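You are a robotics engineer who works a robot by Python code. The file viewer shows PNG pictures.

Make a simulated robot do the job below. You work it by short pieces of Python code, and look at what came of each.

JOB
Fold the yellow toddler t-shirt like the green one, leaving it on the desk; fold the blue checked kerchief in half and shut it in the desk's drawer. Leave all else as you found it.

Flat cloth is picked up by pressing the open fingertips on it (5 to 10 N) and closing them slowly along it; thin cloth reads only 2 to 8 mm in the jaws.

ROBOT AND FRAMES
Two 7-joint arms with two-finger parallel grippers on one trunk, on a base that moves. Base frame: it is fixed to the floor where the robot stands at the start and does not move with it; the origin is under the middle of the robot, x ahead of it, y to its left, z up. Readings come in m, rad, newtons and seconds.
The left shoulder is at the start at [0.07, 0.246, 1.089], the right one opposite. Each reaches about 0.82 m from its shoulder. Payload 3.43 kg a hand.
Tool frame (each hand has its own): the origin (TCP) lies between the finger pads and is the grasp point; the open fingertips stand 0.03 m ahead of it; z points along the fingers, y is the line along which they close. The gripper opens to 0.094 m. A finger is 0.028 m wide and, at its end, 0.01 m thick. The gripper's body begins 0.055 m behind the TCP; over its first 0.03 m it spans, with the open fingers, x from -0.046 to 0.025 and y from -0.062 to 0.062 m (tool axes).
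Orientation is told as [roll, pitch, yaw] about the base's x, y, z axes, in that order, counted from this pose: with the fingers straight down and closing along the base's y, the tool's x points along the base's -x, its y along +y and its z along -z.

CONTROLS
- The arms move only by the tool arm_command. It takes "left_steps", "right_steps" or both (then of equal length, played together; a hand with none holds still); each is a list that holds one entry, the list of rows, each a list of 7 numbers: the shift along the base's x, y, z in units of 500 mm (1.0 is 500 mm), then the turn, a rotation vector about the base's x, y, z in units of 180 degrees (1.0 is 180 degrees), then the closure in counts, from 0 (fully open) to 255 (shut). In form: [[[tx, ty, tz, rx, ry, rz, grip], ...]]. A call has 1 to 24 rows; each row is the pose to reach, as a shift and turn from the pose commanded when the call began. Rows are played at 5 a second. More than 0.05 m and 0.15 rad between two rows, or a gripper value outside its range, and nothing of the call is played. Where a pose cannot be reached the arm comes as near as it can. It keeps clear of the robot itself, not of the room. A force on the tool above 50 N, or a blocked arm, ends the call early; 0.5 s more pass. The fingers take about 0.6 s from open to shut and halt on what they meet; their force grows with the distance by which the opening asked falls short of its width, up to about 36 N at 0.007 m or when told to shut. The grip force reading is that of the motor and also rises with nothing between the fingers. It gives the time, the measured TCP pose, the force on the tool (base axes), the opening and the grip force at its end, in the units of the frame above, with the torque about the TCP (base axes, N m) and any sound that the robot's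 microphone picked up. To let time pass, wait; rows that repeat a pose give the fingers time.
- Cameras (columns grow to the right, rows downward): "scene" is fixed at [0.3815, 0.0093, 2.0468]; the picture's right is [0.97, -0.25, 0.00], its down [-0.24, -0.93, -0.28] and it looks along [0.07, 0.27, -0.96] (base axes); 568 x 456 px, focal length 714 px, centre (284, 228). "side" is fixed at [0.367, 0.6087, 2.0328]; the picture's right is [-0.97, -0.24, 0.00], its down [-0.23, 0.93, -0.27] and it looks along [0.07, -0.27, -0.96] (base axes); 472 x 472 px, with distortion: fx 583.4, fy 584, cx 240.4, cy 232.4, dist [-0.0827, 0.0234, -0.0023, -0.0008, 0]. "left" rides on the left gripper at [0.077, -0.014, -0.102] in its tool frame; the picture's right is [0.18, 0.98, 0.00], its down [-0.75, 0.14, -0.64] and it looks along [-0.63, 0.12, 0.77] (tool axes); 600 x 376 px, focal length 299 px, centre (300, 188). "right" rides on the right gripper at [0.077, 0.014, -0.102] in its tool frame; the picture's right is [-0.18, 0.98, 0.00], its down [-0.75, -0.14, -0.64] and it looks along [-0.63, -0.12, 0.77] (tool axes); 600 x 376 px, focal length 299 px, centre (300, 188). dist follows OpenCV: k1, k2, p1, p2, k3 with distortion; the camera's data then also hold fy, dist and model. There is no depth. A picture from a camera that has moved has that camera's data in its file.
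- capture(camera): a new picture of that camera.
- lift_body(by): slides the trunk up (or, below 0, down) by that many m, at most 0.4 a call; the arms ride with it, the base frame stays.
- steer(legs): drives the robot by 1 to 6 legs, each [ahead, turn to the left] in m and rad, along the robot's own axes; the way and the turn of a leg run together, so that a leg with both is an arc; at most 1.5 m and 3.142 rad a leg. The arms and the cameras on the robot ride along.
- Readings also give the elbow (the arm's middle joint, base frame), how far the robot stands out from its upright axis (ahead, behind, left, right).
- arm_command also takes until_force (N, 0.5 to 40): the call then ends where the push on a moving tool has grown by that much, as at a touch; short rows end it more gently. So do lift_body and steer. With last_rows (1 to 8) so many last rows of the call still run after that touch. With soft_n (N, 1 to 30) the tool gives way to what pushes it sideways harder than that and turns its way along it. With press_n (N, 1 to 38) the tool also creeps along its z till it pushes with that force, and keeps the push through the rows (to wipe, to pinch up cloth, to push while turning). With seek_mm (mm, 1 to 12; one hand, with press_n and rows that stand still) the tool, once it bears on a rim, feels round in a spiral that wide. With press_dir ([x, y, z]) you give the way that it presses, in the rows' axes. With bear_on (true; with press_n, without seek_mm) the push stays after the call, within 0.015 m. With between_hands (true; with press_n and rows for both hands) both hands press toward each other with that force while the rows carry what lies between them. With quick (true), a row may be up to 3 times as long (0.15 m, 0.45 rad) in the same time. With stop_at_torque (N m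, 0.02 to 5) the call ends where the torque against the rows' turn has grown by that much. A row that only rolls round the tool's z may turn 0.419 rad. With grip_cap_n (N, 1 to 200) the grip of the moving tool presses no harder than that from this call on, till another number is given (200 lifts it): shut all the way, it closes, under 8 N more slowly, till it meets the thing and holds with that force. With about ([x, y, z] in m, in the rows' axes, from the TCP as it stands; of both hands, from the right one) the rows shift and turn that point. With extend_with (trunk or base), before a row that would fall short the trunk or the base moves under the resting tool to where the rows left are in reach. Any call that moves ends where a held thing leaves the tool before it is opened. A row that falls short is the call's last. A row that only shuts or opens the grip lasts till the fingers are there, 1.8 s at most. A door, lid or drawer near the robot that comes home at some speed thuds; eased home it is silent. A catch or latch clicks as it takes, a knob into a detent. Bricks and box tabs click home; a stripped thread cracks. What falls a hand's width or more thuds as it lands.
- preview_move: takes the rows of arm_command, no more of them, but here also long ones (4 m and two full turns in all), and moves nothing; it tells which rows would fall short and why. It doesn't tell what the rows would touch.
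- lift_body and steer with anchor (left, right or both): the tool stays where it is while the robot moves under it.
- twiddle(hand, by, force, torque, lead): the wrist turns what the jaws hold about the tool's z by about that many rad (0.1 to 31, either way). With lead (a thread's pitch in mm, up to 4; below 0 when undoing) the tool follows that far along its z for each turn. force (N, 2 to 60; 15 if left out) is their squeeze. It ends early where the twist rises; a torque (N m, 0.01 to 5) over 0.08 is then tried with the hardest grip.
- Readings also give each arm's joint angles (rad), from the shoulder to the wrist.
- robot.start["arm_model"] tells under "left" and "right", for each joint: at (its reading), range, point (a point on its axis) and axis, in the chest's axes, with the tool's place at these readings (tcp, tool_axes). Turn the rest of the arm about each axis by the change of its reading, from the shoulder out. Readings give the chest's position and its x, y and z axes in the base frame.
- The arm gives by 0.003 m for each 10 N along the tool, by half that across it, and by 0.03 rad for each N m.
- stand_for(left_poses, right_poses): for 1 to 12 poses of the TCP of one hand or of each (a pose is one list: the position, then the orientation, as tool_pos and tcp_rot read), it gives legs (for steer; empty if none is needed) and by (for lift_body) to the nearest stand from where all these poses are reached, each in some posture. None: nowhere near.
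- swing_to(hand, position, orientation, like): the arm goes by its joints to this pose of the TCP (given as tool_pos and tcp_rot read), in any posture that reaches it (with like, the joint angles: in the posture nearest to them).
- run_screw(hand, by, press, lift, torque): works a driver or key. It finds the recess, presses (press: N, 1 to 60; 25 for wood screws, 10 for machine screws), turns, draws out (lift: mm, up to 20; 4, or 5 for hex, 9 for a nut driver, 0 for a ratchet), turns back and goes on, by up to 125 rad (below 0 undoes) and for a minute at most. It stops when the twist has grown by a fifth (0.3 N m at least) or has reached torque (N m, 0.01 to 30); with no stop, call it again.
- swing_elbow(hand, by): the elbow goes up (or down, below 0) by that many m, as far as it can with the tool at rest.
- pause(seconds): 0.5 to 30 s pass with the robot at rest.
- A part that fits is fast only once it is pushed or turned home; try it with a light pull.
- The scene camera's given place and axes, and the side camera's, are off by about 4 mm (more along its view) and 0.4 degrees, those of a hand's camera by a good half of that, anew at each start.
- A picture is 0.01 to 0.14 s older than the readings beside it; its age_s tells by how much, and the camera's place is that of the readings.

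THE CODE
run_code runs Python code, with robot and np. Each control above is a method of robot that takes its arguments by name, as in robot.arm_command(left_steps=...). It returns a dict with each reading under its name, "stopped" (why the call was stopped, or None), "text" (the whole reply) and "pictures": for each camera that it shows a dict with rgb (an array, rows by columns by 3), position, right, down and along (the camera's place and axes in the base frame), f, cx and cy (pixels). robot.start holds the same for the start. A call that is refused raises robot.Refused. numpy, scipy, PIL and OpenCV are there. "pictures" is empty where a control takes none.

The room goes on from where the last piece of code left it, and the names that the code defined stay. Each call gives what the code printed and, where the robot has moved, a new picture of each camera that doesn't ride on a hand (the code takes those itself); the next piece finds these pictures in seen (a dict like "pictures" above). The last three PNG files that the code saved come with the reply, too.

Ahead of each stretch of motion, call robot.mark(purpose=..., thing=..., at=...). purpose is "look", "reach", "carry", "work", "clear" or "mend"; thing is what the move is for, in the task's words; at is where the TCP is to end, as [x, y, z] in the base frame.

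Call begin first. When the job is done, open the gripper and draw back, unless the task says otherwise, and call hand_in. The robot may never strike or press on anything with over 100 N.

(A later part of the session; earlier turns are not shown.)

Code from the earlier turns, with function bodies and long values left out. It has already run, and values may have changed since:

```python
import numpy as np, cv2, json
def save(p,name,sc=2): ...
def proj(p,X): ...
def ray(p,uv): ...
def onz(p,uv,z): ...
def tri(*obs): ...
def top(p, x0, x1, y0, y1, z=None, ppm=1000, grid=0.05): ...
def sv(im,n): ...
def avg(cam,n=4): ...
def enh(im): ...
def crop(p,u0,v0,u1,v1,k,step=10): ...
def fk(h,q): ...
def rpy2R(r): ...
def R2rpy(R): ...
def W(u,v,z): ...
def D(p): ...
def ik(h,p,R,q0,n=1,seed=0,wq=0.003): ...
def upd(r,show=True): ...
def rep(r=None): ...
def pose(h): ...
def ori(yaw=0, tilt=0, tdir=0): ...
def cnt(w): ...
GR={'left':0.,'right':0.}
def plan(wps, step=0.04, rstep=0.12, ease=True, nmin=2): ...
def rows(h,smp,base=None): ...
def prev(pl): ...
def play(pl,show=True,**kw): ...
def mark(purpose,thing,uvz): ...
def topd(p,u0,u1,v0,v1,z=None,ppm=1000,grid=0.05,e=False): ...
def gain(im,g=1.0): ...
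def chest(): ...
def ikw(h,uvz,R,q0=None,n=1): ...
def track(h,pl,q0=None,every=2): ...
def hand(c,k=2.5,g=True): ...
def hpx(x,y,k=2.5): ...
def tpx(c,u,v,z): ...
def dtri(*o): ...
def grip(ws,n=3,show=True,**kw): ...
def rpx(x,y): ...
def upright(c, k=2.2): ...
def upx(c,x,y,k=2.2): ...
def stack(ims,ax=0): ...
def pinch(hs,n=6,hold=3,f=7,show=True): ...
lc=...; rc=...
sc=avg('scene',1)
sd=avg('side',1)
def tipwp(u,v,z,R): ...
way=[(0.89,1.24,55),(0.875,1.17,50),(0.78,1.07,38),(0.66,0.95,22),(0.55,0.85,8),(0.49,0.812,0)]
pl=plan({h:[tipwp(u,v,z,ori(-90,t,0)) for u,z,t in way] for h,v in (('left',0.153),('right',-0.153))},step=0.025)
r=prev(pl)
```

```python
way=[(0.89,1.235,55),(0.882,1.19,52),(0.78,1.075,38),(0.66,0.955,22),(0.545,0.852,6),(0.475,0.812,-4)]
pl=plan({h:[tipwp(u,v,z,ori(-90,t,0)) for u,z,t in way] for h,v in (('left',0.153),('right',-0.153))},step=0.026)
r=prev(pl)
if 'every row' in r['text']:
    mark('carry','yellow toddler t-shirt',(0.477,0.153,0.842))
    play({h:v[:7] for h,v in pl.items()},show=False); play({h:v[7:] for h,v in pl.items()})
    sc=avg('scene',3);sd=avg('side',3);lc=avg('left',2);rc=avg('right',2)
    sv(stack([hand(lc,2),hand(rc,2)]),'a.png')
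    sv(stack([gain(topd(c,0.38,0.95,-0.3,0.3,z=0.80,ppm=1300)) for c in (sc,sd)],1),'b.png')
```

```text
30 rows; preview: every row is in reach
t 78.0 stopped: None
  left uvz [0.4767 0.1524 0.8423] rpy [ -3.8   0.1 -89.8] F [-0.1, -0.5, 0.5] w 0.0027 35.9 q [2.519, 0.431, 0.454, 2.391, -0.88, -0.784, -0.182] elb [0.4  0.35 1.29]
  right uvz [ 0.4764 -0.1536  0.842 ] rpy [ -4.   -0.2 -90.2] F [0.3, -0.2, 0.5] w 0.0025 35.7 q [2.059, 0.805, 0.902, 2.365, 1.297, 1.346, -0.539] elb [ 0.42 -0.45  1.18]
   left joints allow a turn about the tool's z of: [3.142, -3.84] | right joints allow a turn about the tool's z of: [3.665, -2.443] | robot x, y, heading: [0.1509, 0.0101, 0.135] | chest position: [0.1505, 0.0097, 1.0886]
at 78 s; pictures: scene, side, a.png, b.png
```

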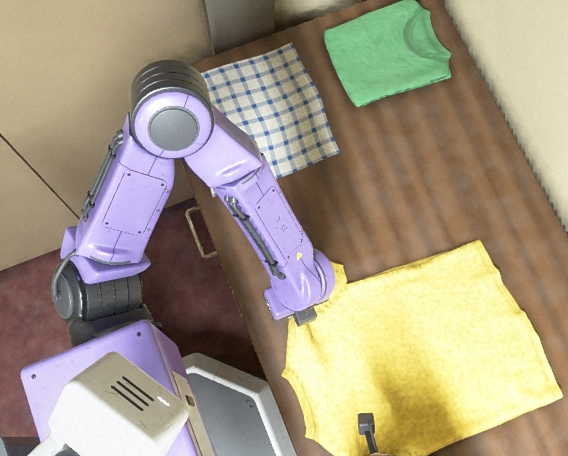

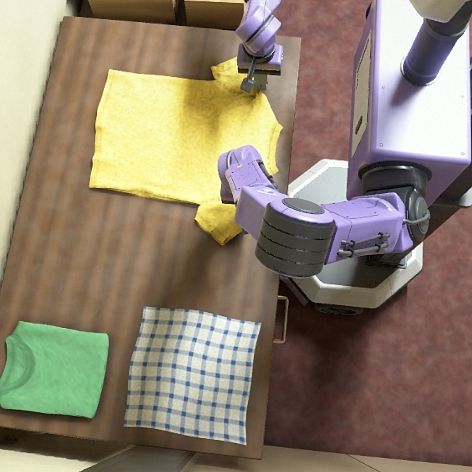

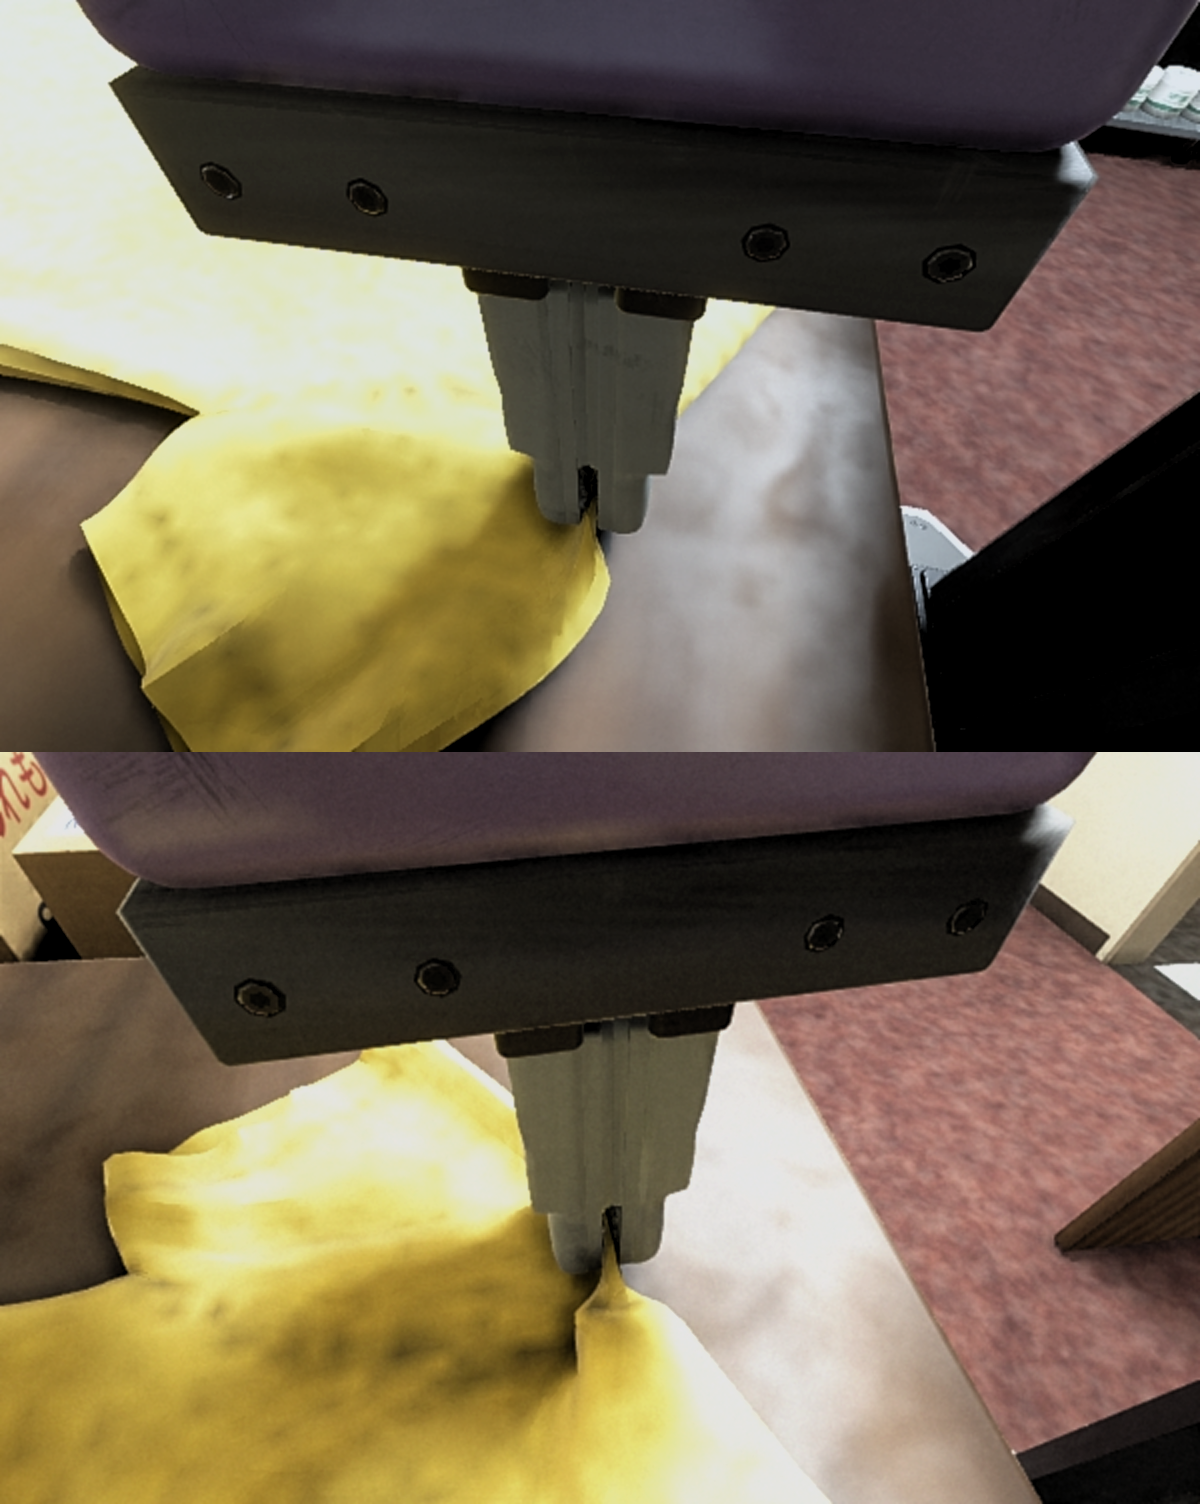

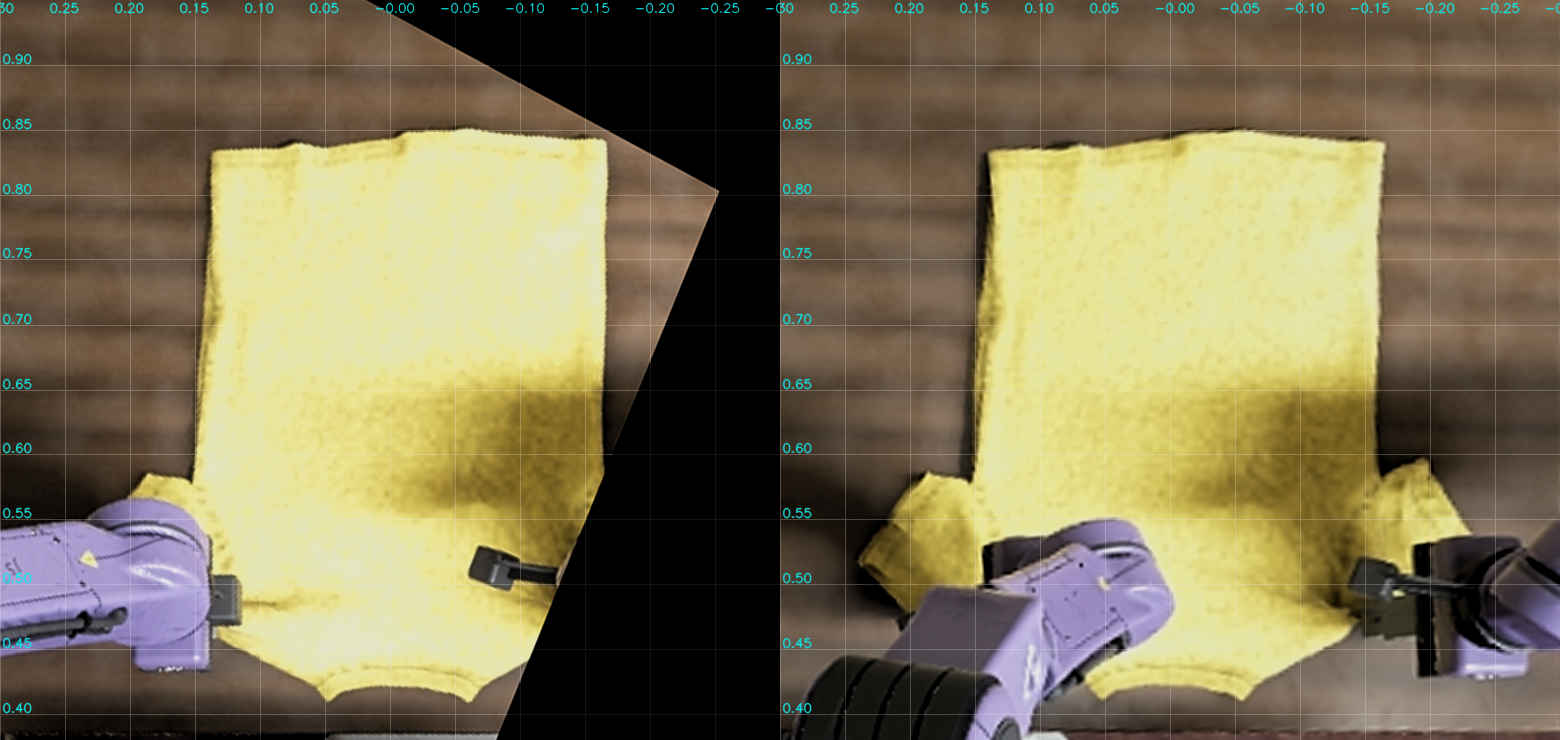

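```python
mark('clear','yellow toddler t-shirt',(0.50,0.155,0.93))
grip({'left':0.022,'right':0.022},2,show=False)
pl=plan({'left':[((0.478,0.154,0.87),ori(-90),0.03),((0.52,0.15,0.93),ori(-55),0.03)],'right':[((0.478,-0.155,0.87),ori(-90),0.03),((0.54,-0.17,0.93),ori(-55),0.03)]},step=0.035)
play(pl,show=False)
mark('reach','yellow toddler t-shirt',(0.40,0.31,0.93))
r=upd(robot.steer(legs=[[0,0.50]]))
sc=avg('scene',3);sd=avg('side',3)
sv(stack([gain(topd(c,0.38,0.95,-0.3,0.3,z=0.80,ppm=1300)) for c in (sc,sd)],1),'b.png')
```

```text
t 83.4 stopped: None
  left uvz [0.3976 0.3087 0.9305] rpy [ -0.2   0.3 -26.6] F [-0.1, 0.0, 0.2] w 0.0297 0.2 q [2.789, 0.386, 0.449, 2.29, -0.45, -0.948, 0.148] elb [0.15 0.38 1.34]
  right uvz [0.5688 0.0376 0.9304] rpy [  0.1  -0.1 -26.2] F [0.1, -0.3, 0.7] w 0.0295 0.0 q [2.274, 0.848, 0.951, 2.225, 1.461, 1.506, -1.436] elb [ 0.58 -0.29  1.21]
   robot x, y, heading: [0.1528, 0.0097, 0.635] | chest position: [0.1506, 0.0104, 1.0884]
at 83 s; pictures: scene, side, b.png
```

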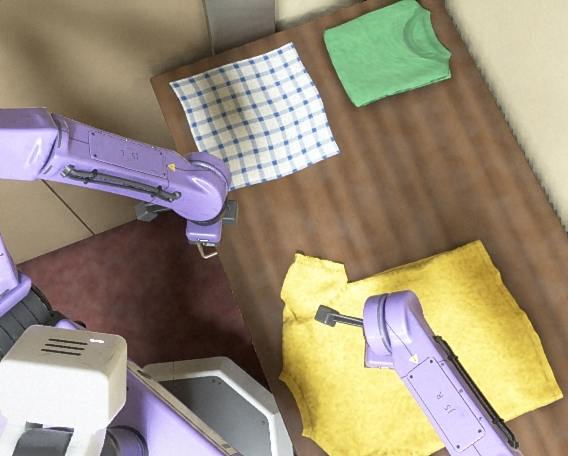

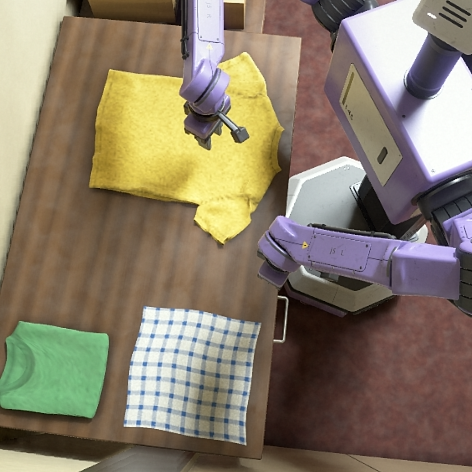

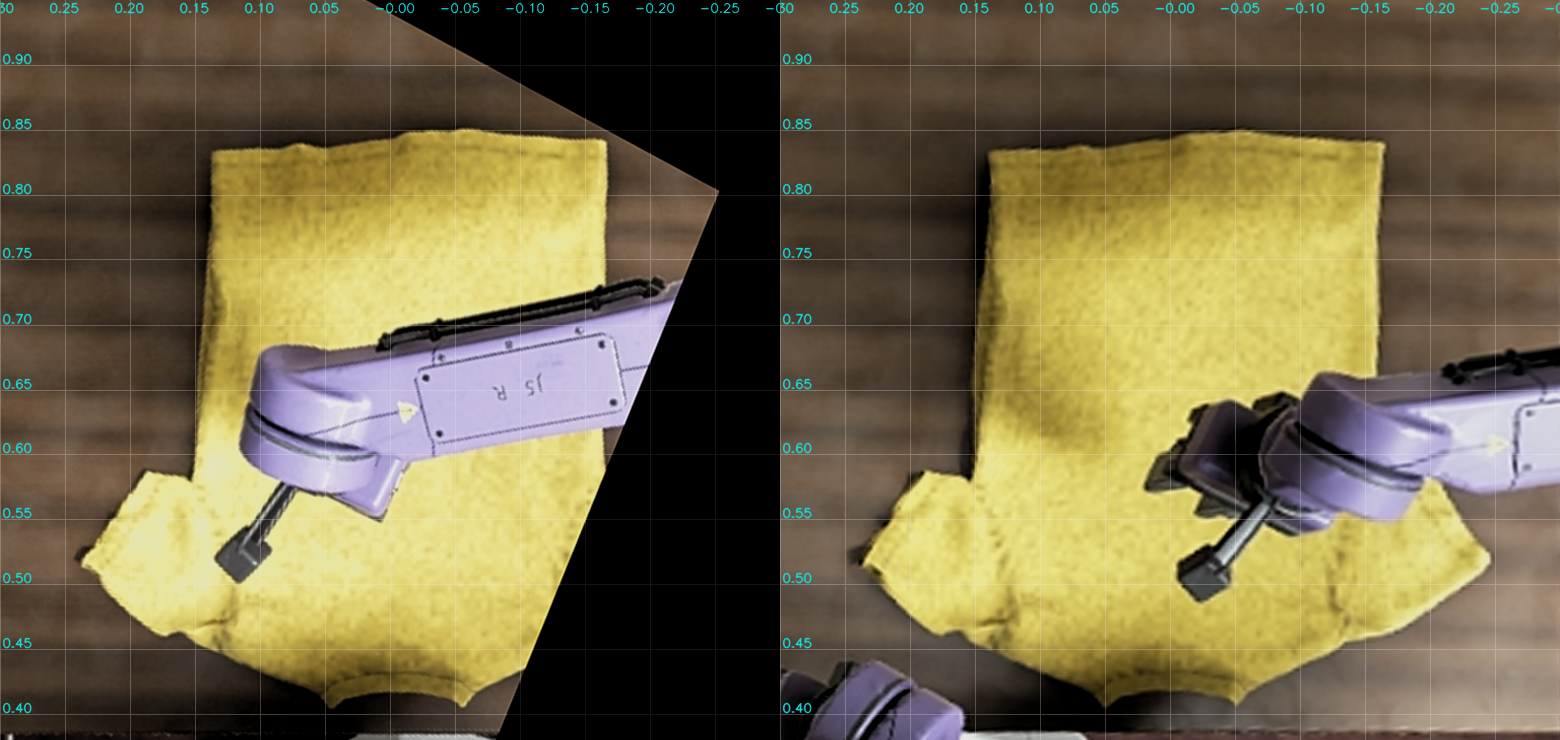

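```python
pl=plan({'left':[((0.50,0.235,0.895),ori(-4)),((0.517,0.225,0.862),ori(0))],'right':[((0.78,0.118,0.895),ori(-4)),((0.81,0.128,0.862),ori(0))]},step=0.035)
print(track('left',pl['left']),track('right',pl['right'])); r=prev(pl)
if 'every row' in r['text']:
    mark('reach','yellow toddler t-shirt',(0.517,0.225,0.862))
    play(pl)
    lc=avg('left',2);rc=avg('right',2)
    sv(stack([gain(topd(lc,0.44,0.62,0.13,0.31,z=0.805,ppm=3800,grid=0.02)),gain(topd(rc,0.73,0.91,0.04,0.22,z=0.805,ppm=3800,grid=0.02))],1),'a.png')
    sv(stack([hand(lc,2),hand(rc,2)]),'b.png')
```

```text
(0.0, array([ 2.45, -0.11,  0.57,  1.85, -0.23, -0.8 ,  0.57]), array([0.29, 0.3 , 1.29])) (0.0, array([ 1.8 ,  0.36,  0.97,  0.99,  1.61,  1.52, -2.59]), array([ 0.61, -0.13,  1.14]))
10 rows; preview: every row is in reach
t 85.9 stopped: None
  left uvz [0.5171 0.2242 0.8617] rpy [-0.1 -0.2 -0.2] F [0.0, -0.2, 0.4] w 0.0297 0.0 q [2.456, -0.12, 0.56, 1.848, -0.211, -0.792, 0.548] elb [0.29 0.29 1.29]
  right uvz [0.8095 0.1277 0.8617] rpy [ 0.   0.3 -0.3] F [-0.1, 0.0, 0.5] w 0.0295 0.0 q [1.803, 0.36, 0.96, 0.988, 1.621, 1.518, -2.592] elb [ 0.61 -0.13  1.14]
   left joints allow a turn about the tool's z of: [4.363, -0.698] | right joints allow a turn about the tool's z of: [5.585, -0.349] | robot x, y, heading: [0.1528, 0.0097, 0.635] | chest position: [0.1507, 0.01, 1.0884]
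at 86 s; pictures: scene, side, a.png, b.png
```

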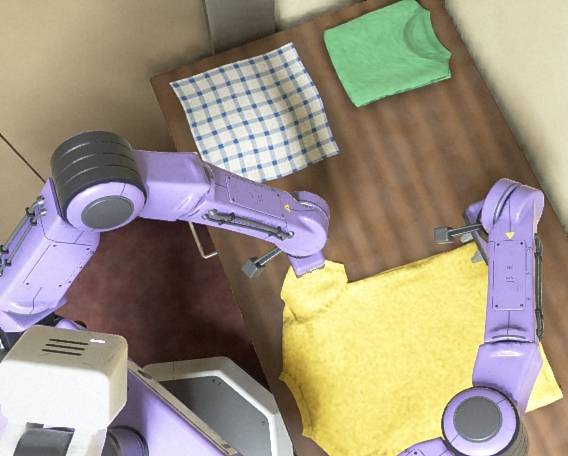

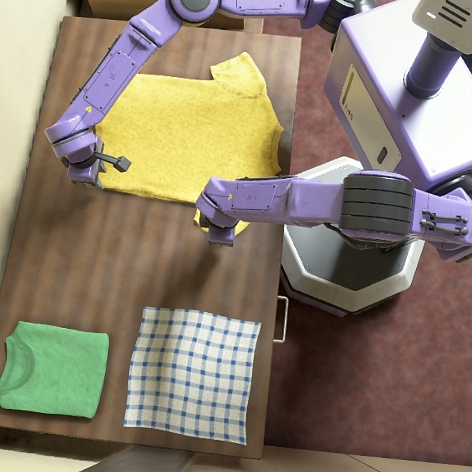

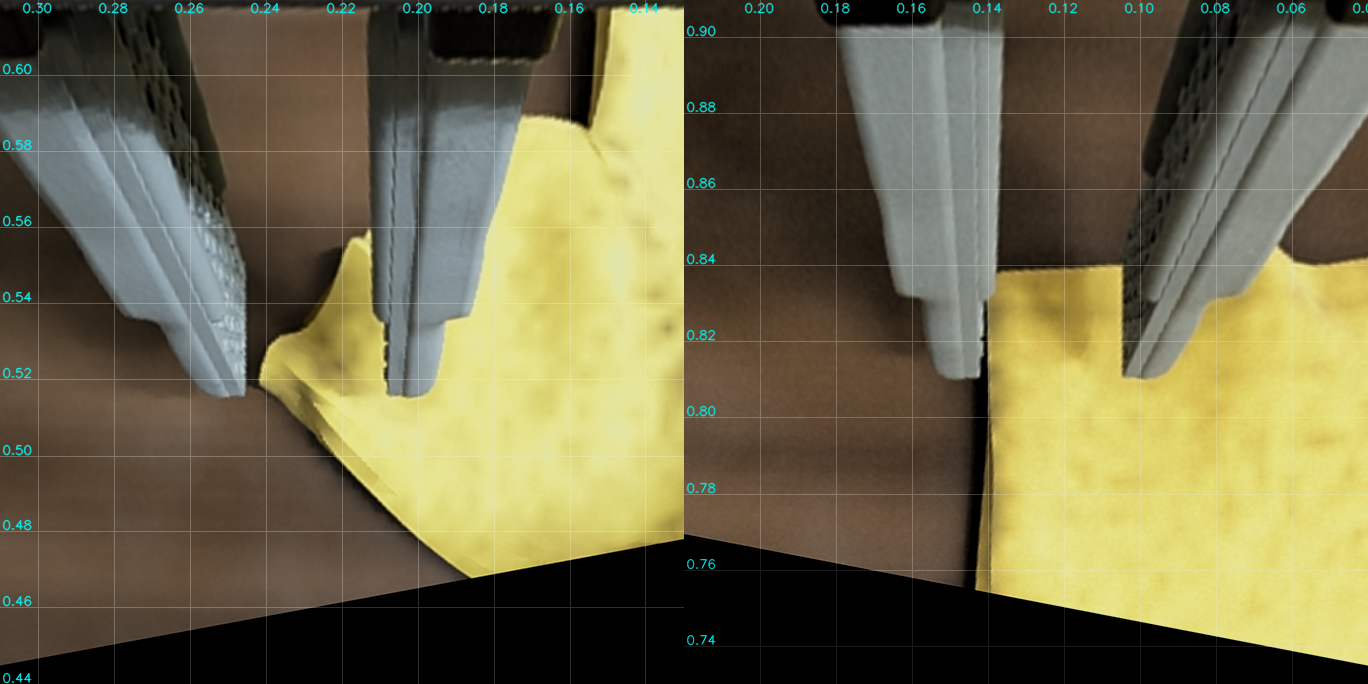

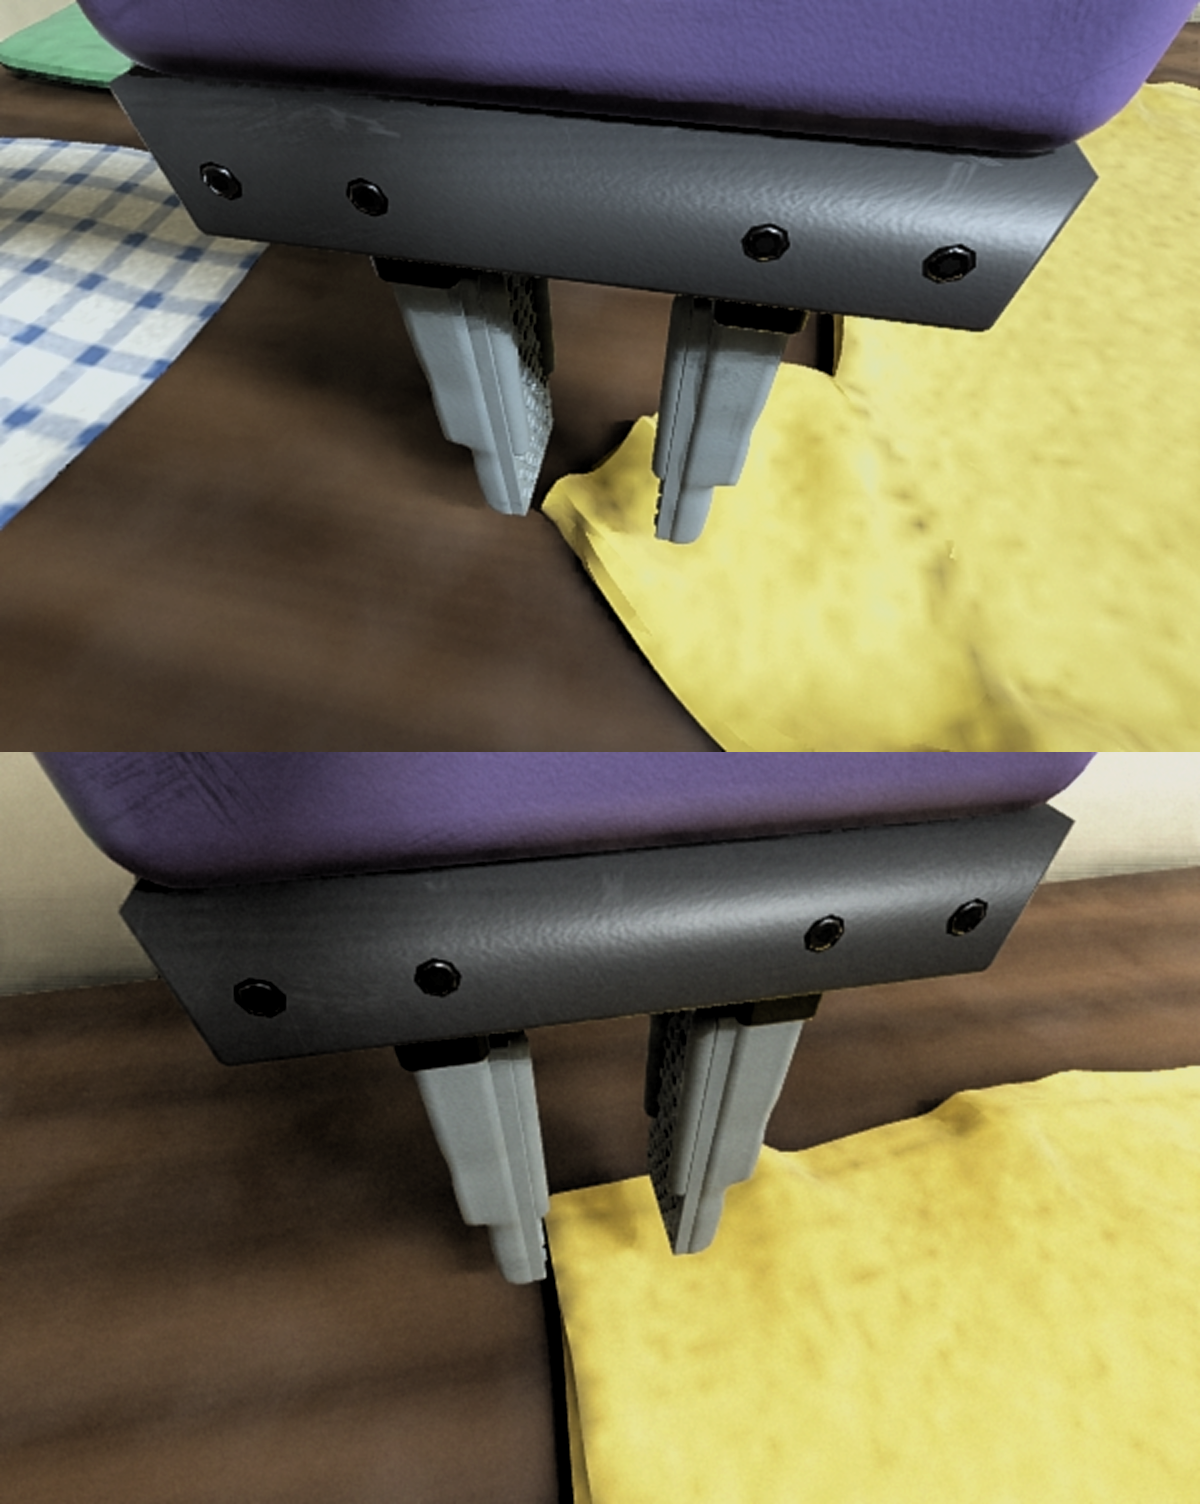

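```python
play(plan({'left':[((0.519,0.227,0.8355),ori(0))],'right':[((0.812,0.128,0.8355),ori(0))]},step=0.012),show=False)
mark('work','yellow toddler t-shirt',(0.519,0.227,0.832))
pinch(['left','right'],hold=4)
lc=avg('left',1);rc=avg('right',1);sc=avg('scene',2);sd=avg('side',2)
sv(stack([hand(lc,2),hand(rc,2)]),'a.png')
sv(stack([gain(topd(c,0.38,0.95,-0.3,0.3,z=0.80,ppm=1300)) for c in (sc,sd)],1),'b.png')
```

```text
t 94.0 stopped: None
  left uvz [0.5186 0.2264 0.8322] rpy [ 0.1 -0.1  0.4] F [-0.4, -1.2, 6.9] w 0.0034 6.2 q [2.379, -0.15, 0.532, 1.82, -0.262, -0.735, 0.56] elb [0.31 0.29 1.28]
  right uvz [0.8127 0.1274 0.8326] rpy [-0.2 -0.4  0.1] F [0.2, -1.8, 6.9] w 0.004 36.4 q [1.74, 0.34, 0.962, 0.948, 1.614, 1.468, -2.587] elb [ 0.61 -0.12  1.12]
   left joints allow a turn about the tool's z of: [4.363, -0.524] | right joints allow a turn about the tool's z of: [5.585, -0.349] | robot x, y, heading: [0.1528, 0.0097, 0.635] | chest position: [0.1496, 0.0091, 1.0877]
at 94 s; pictures: scene, side, a.png, b.png
```

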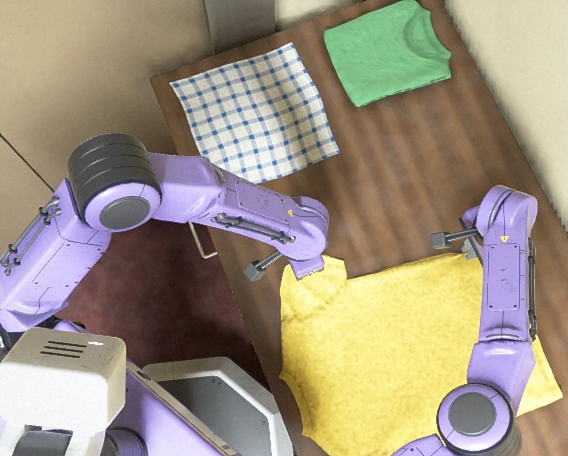

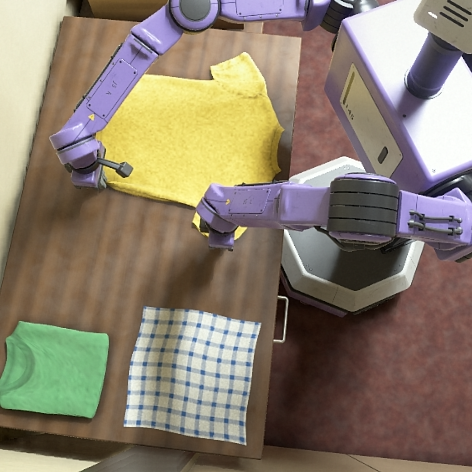

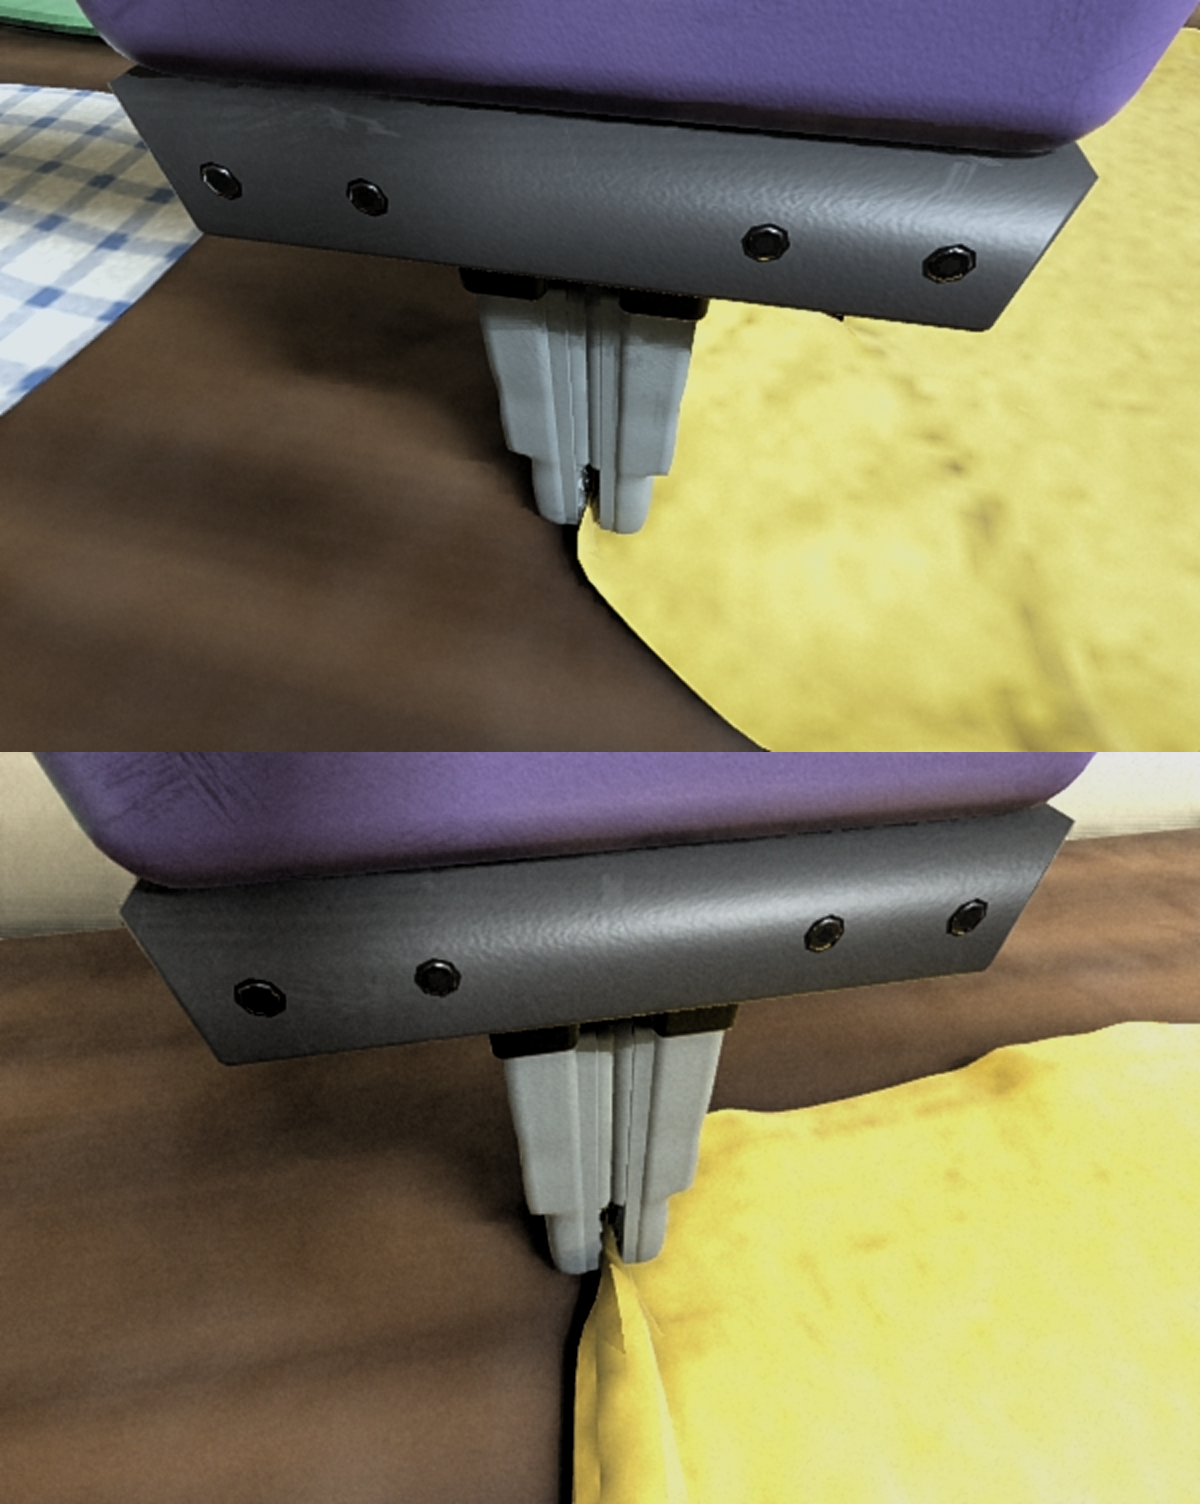

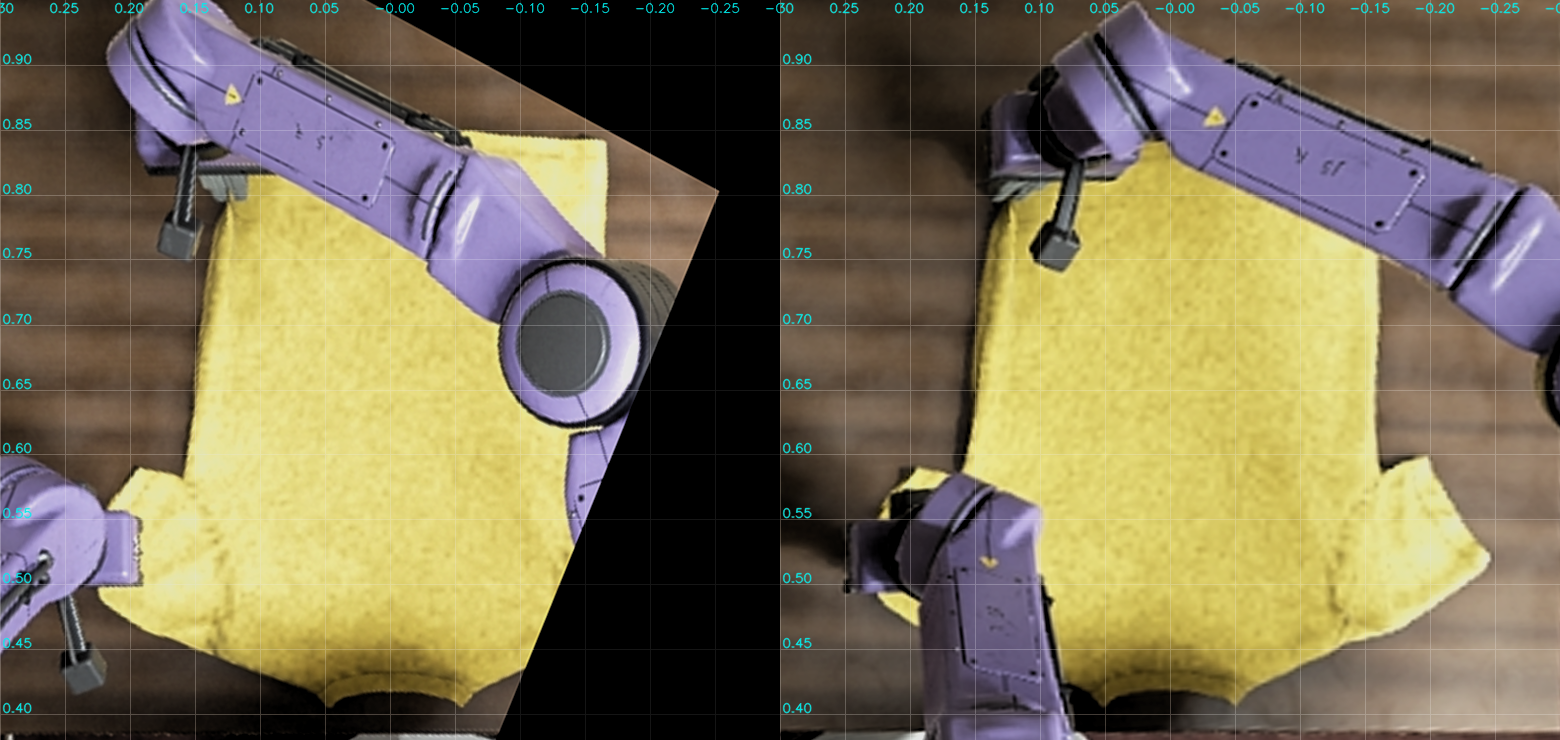

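```python
def foldarc(p0,p1,yaw,tilt,tdir,hf=0.8,n=6,zend=0.818,t0=0):
    # tip path from p0 to p1 (u,v) on an ellipse; the tool leans by tilt toward tdir in the second half
    p0=np.array(p0);p1=np.array(p1);R=np.linalg.norm(p1-p0)/2;out=[]
    for k in range(1,n+1):
        ph=np.pi*k/n; f=(1-np.cos(ph))/2; p=p0+(p1-p0)*f
        z=0.803+hf*R*np.sin(ph)+(zend-0.803)*f
        out.append(tipwp(p[0],p[1],z,ori(yaw,t0+(tilt-t0)*f,tdir)))
    return out
pl=plan({'left':foldarc((0.519,0.2265),(0.517,-0.045),0,8,90,0.75,zend=0.817),'right':foldarc((0.8125,0.1275),(0.8135,0.042),0,22,90,0.85,zend=0.819)},step=0.02)
print(track('left',pl['left']),track('right',pl['right'])); r=prev(pl)
```

```text
(0.0074, array([ 1.34, -0.38,  1.57,  1.37, -1.11, -2.13,  1.97]), array([0.38, 0.24, 1.03])) (0.0, array([ 1.79,  0.91,  1.07,  1.43,  1.71,  1.14, -2.61]), array([ 0.6 , -0.29,  1.12]))
22 rows; preview: left hand would fall short: row 21, 22 (row 21: the arm would meet the robot's body; short by 0.005 m and 0.0 rad; no clear posture reaches the last pose from here; it does with the tool turned by [-0.262, -0.035, 0.0] rad about the base axes; with extend_with the robot looks for a place from which the rows are in reach)
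at 94 s; pictures: scene, side
```

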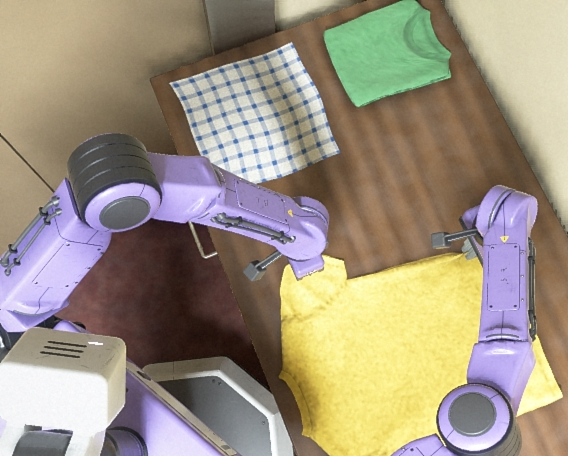

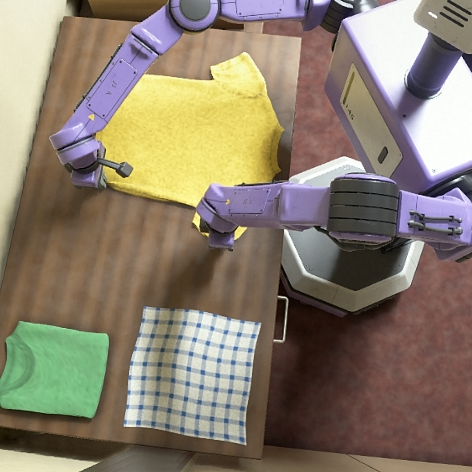

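```python
for t,d in ((0,0),(10,180),(8,-90),(12,-130)):
    pl=plan({'left':foldarc((0.519,0.2265),(0.517,-0.045),0,t,d,0.75,zend=0.816),'right':foldarc((0.8125,0.1275),(0.8135,0.042),0,22,90,0.85,zend=0.819)},step=0.02)
    print(t,d,track('left',pl['left'])); r=prev(pl)
```

```text
0 0 (0.0001, array([ 1.8 , -0.38,  1.27,  1.42, -0.86, -1.46,  1.63]), array([0.38, 0.24, 1.14]))
22 rows; preview: every row is in reach
10 180 (0.0007, array([ 1.41, -0.38,  1.54,  1.23, -0.91, -1.98,  1.77]), array([0.38, 0.24, 1.05]))
22 rows; preview: every row is in reach
8 -90 (0.0001, array([ 2.05, -0.38,  1.1 ,  1.5 , -0.63, -1.05,  1.34]), array([0.36, 0.24, 1.2 ]))
22 rows; preview: every row is in reach
12 -130 (0.0001, array([ 1.94, -0.38,  1.12,  1.37, -0.5 , -1.22,  1.27]), array([0.37, 0.24, 1.17]))
22 rows; preview: every row is in reach
at 94 s; pictures: scene, side
```

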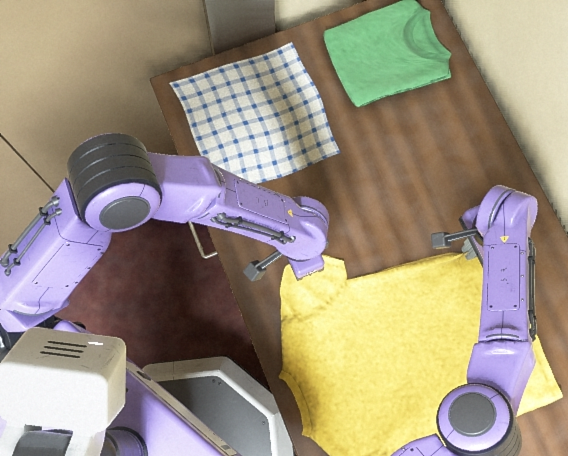

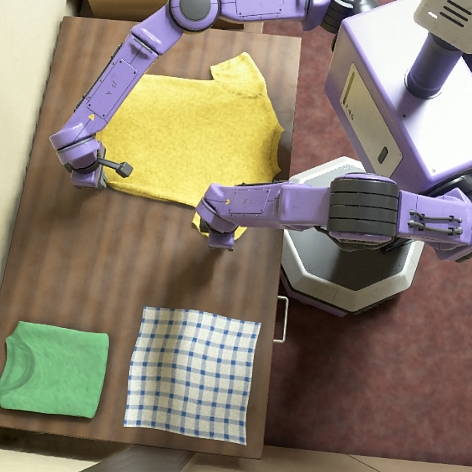

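```python
pl=plan({'left':foldarc((0.519,0.2265),(0.517,-0.045),0,0,0,0.75,zend=0.816),'right':foldarc((0.8125,0.1275),(0.8135,0.042),0,22,90,0.85,zend=0.819)},step=0.02)
mark('work','yellow toddler t-shirt',(0.517,-0.045,0.846))
play(pl)
def views(n=2,box=(0.38,0.95,-0.3,0.3),ppm=1300,z=0.805):
    global lc,rc,sc,sd
    lc=avg('left',1);rc=avg('right',1);sc=avg('scene',n);sd=avg('side',n)
    sv(stack([hand(lc,2),hand(rc,2)]),'a.png')
    sv(stack([gain(topd(c,*box,z=z,ppm=ppm)) for c in (sc,sd)],1),'b.png')
views()
```

```text
t 99.7 stopped: None
  left uvz [ 0.5173 -0.0439  0.8423] rpy [-0.1  0.3 -0.2] F [-0.2, -0.3, 0.8] w 0.0033 5.4 q [1.82, -0.387, 1.25, 1.417, -0.845, -1.429, 1.614] elb [0.38 0.24 1.14]
  right uvz [0.8135 0.0309 0.8431] rpy [22.4  0.3  0.2] F [-0.7, -0.1, 0.1] w 0.0037 35.6 q [1.775, 0.918, 1.077, 1.428, 1.717, 1.129, -2.621] elb [ 0.6  -0.29  1.12]
   left joints allow a turn about the tool's z of: [4.887, 0.0] | right joints allow a turn about the tool's z of: [5.934, -0.349] | robot x, y, heading: [0.1528, 0.0097, 0.635] | chest position: [0.1511, 0.01, 1.0883]
at 100 s; pictures: scene, side, a.png, b.png
```

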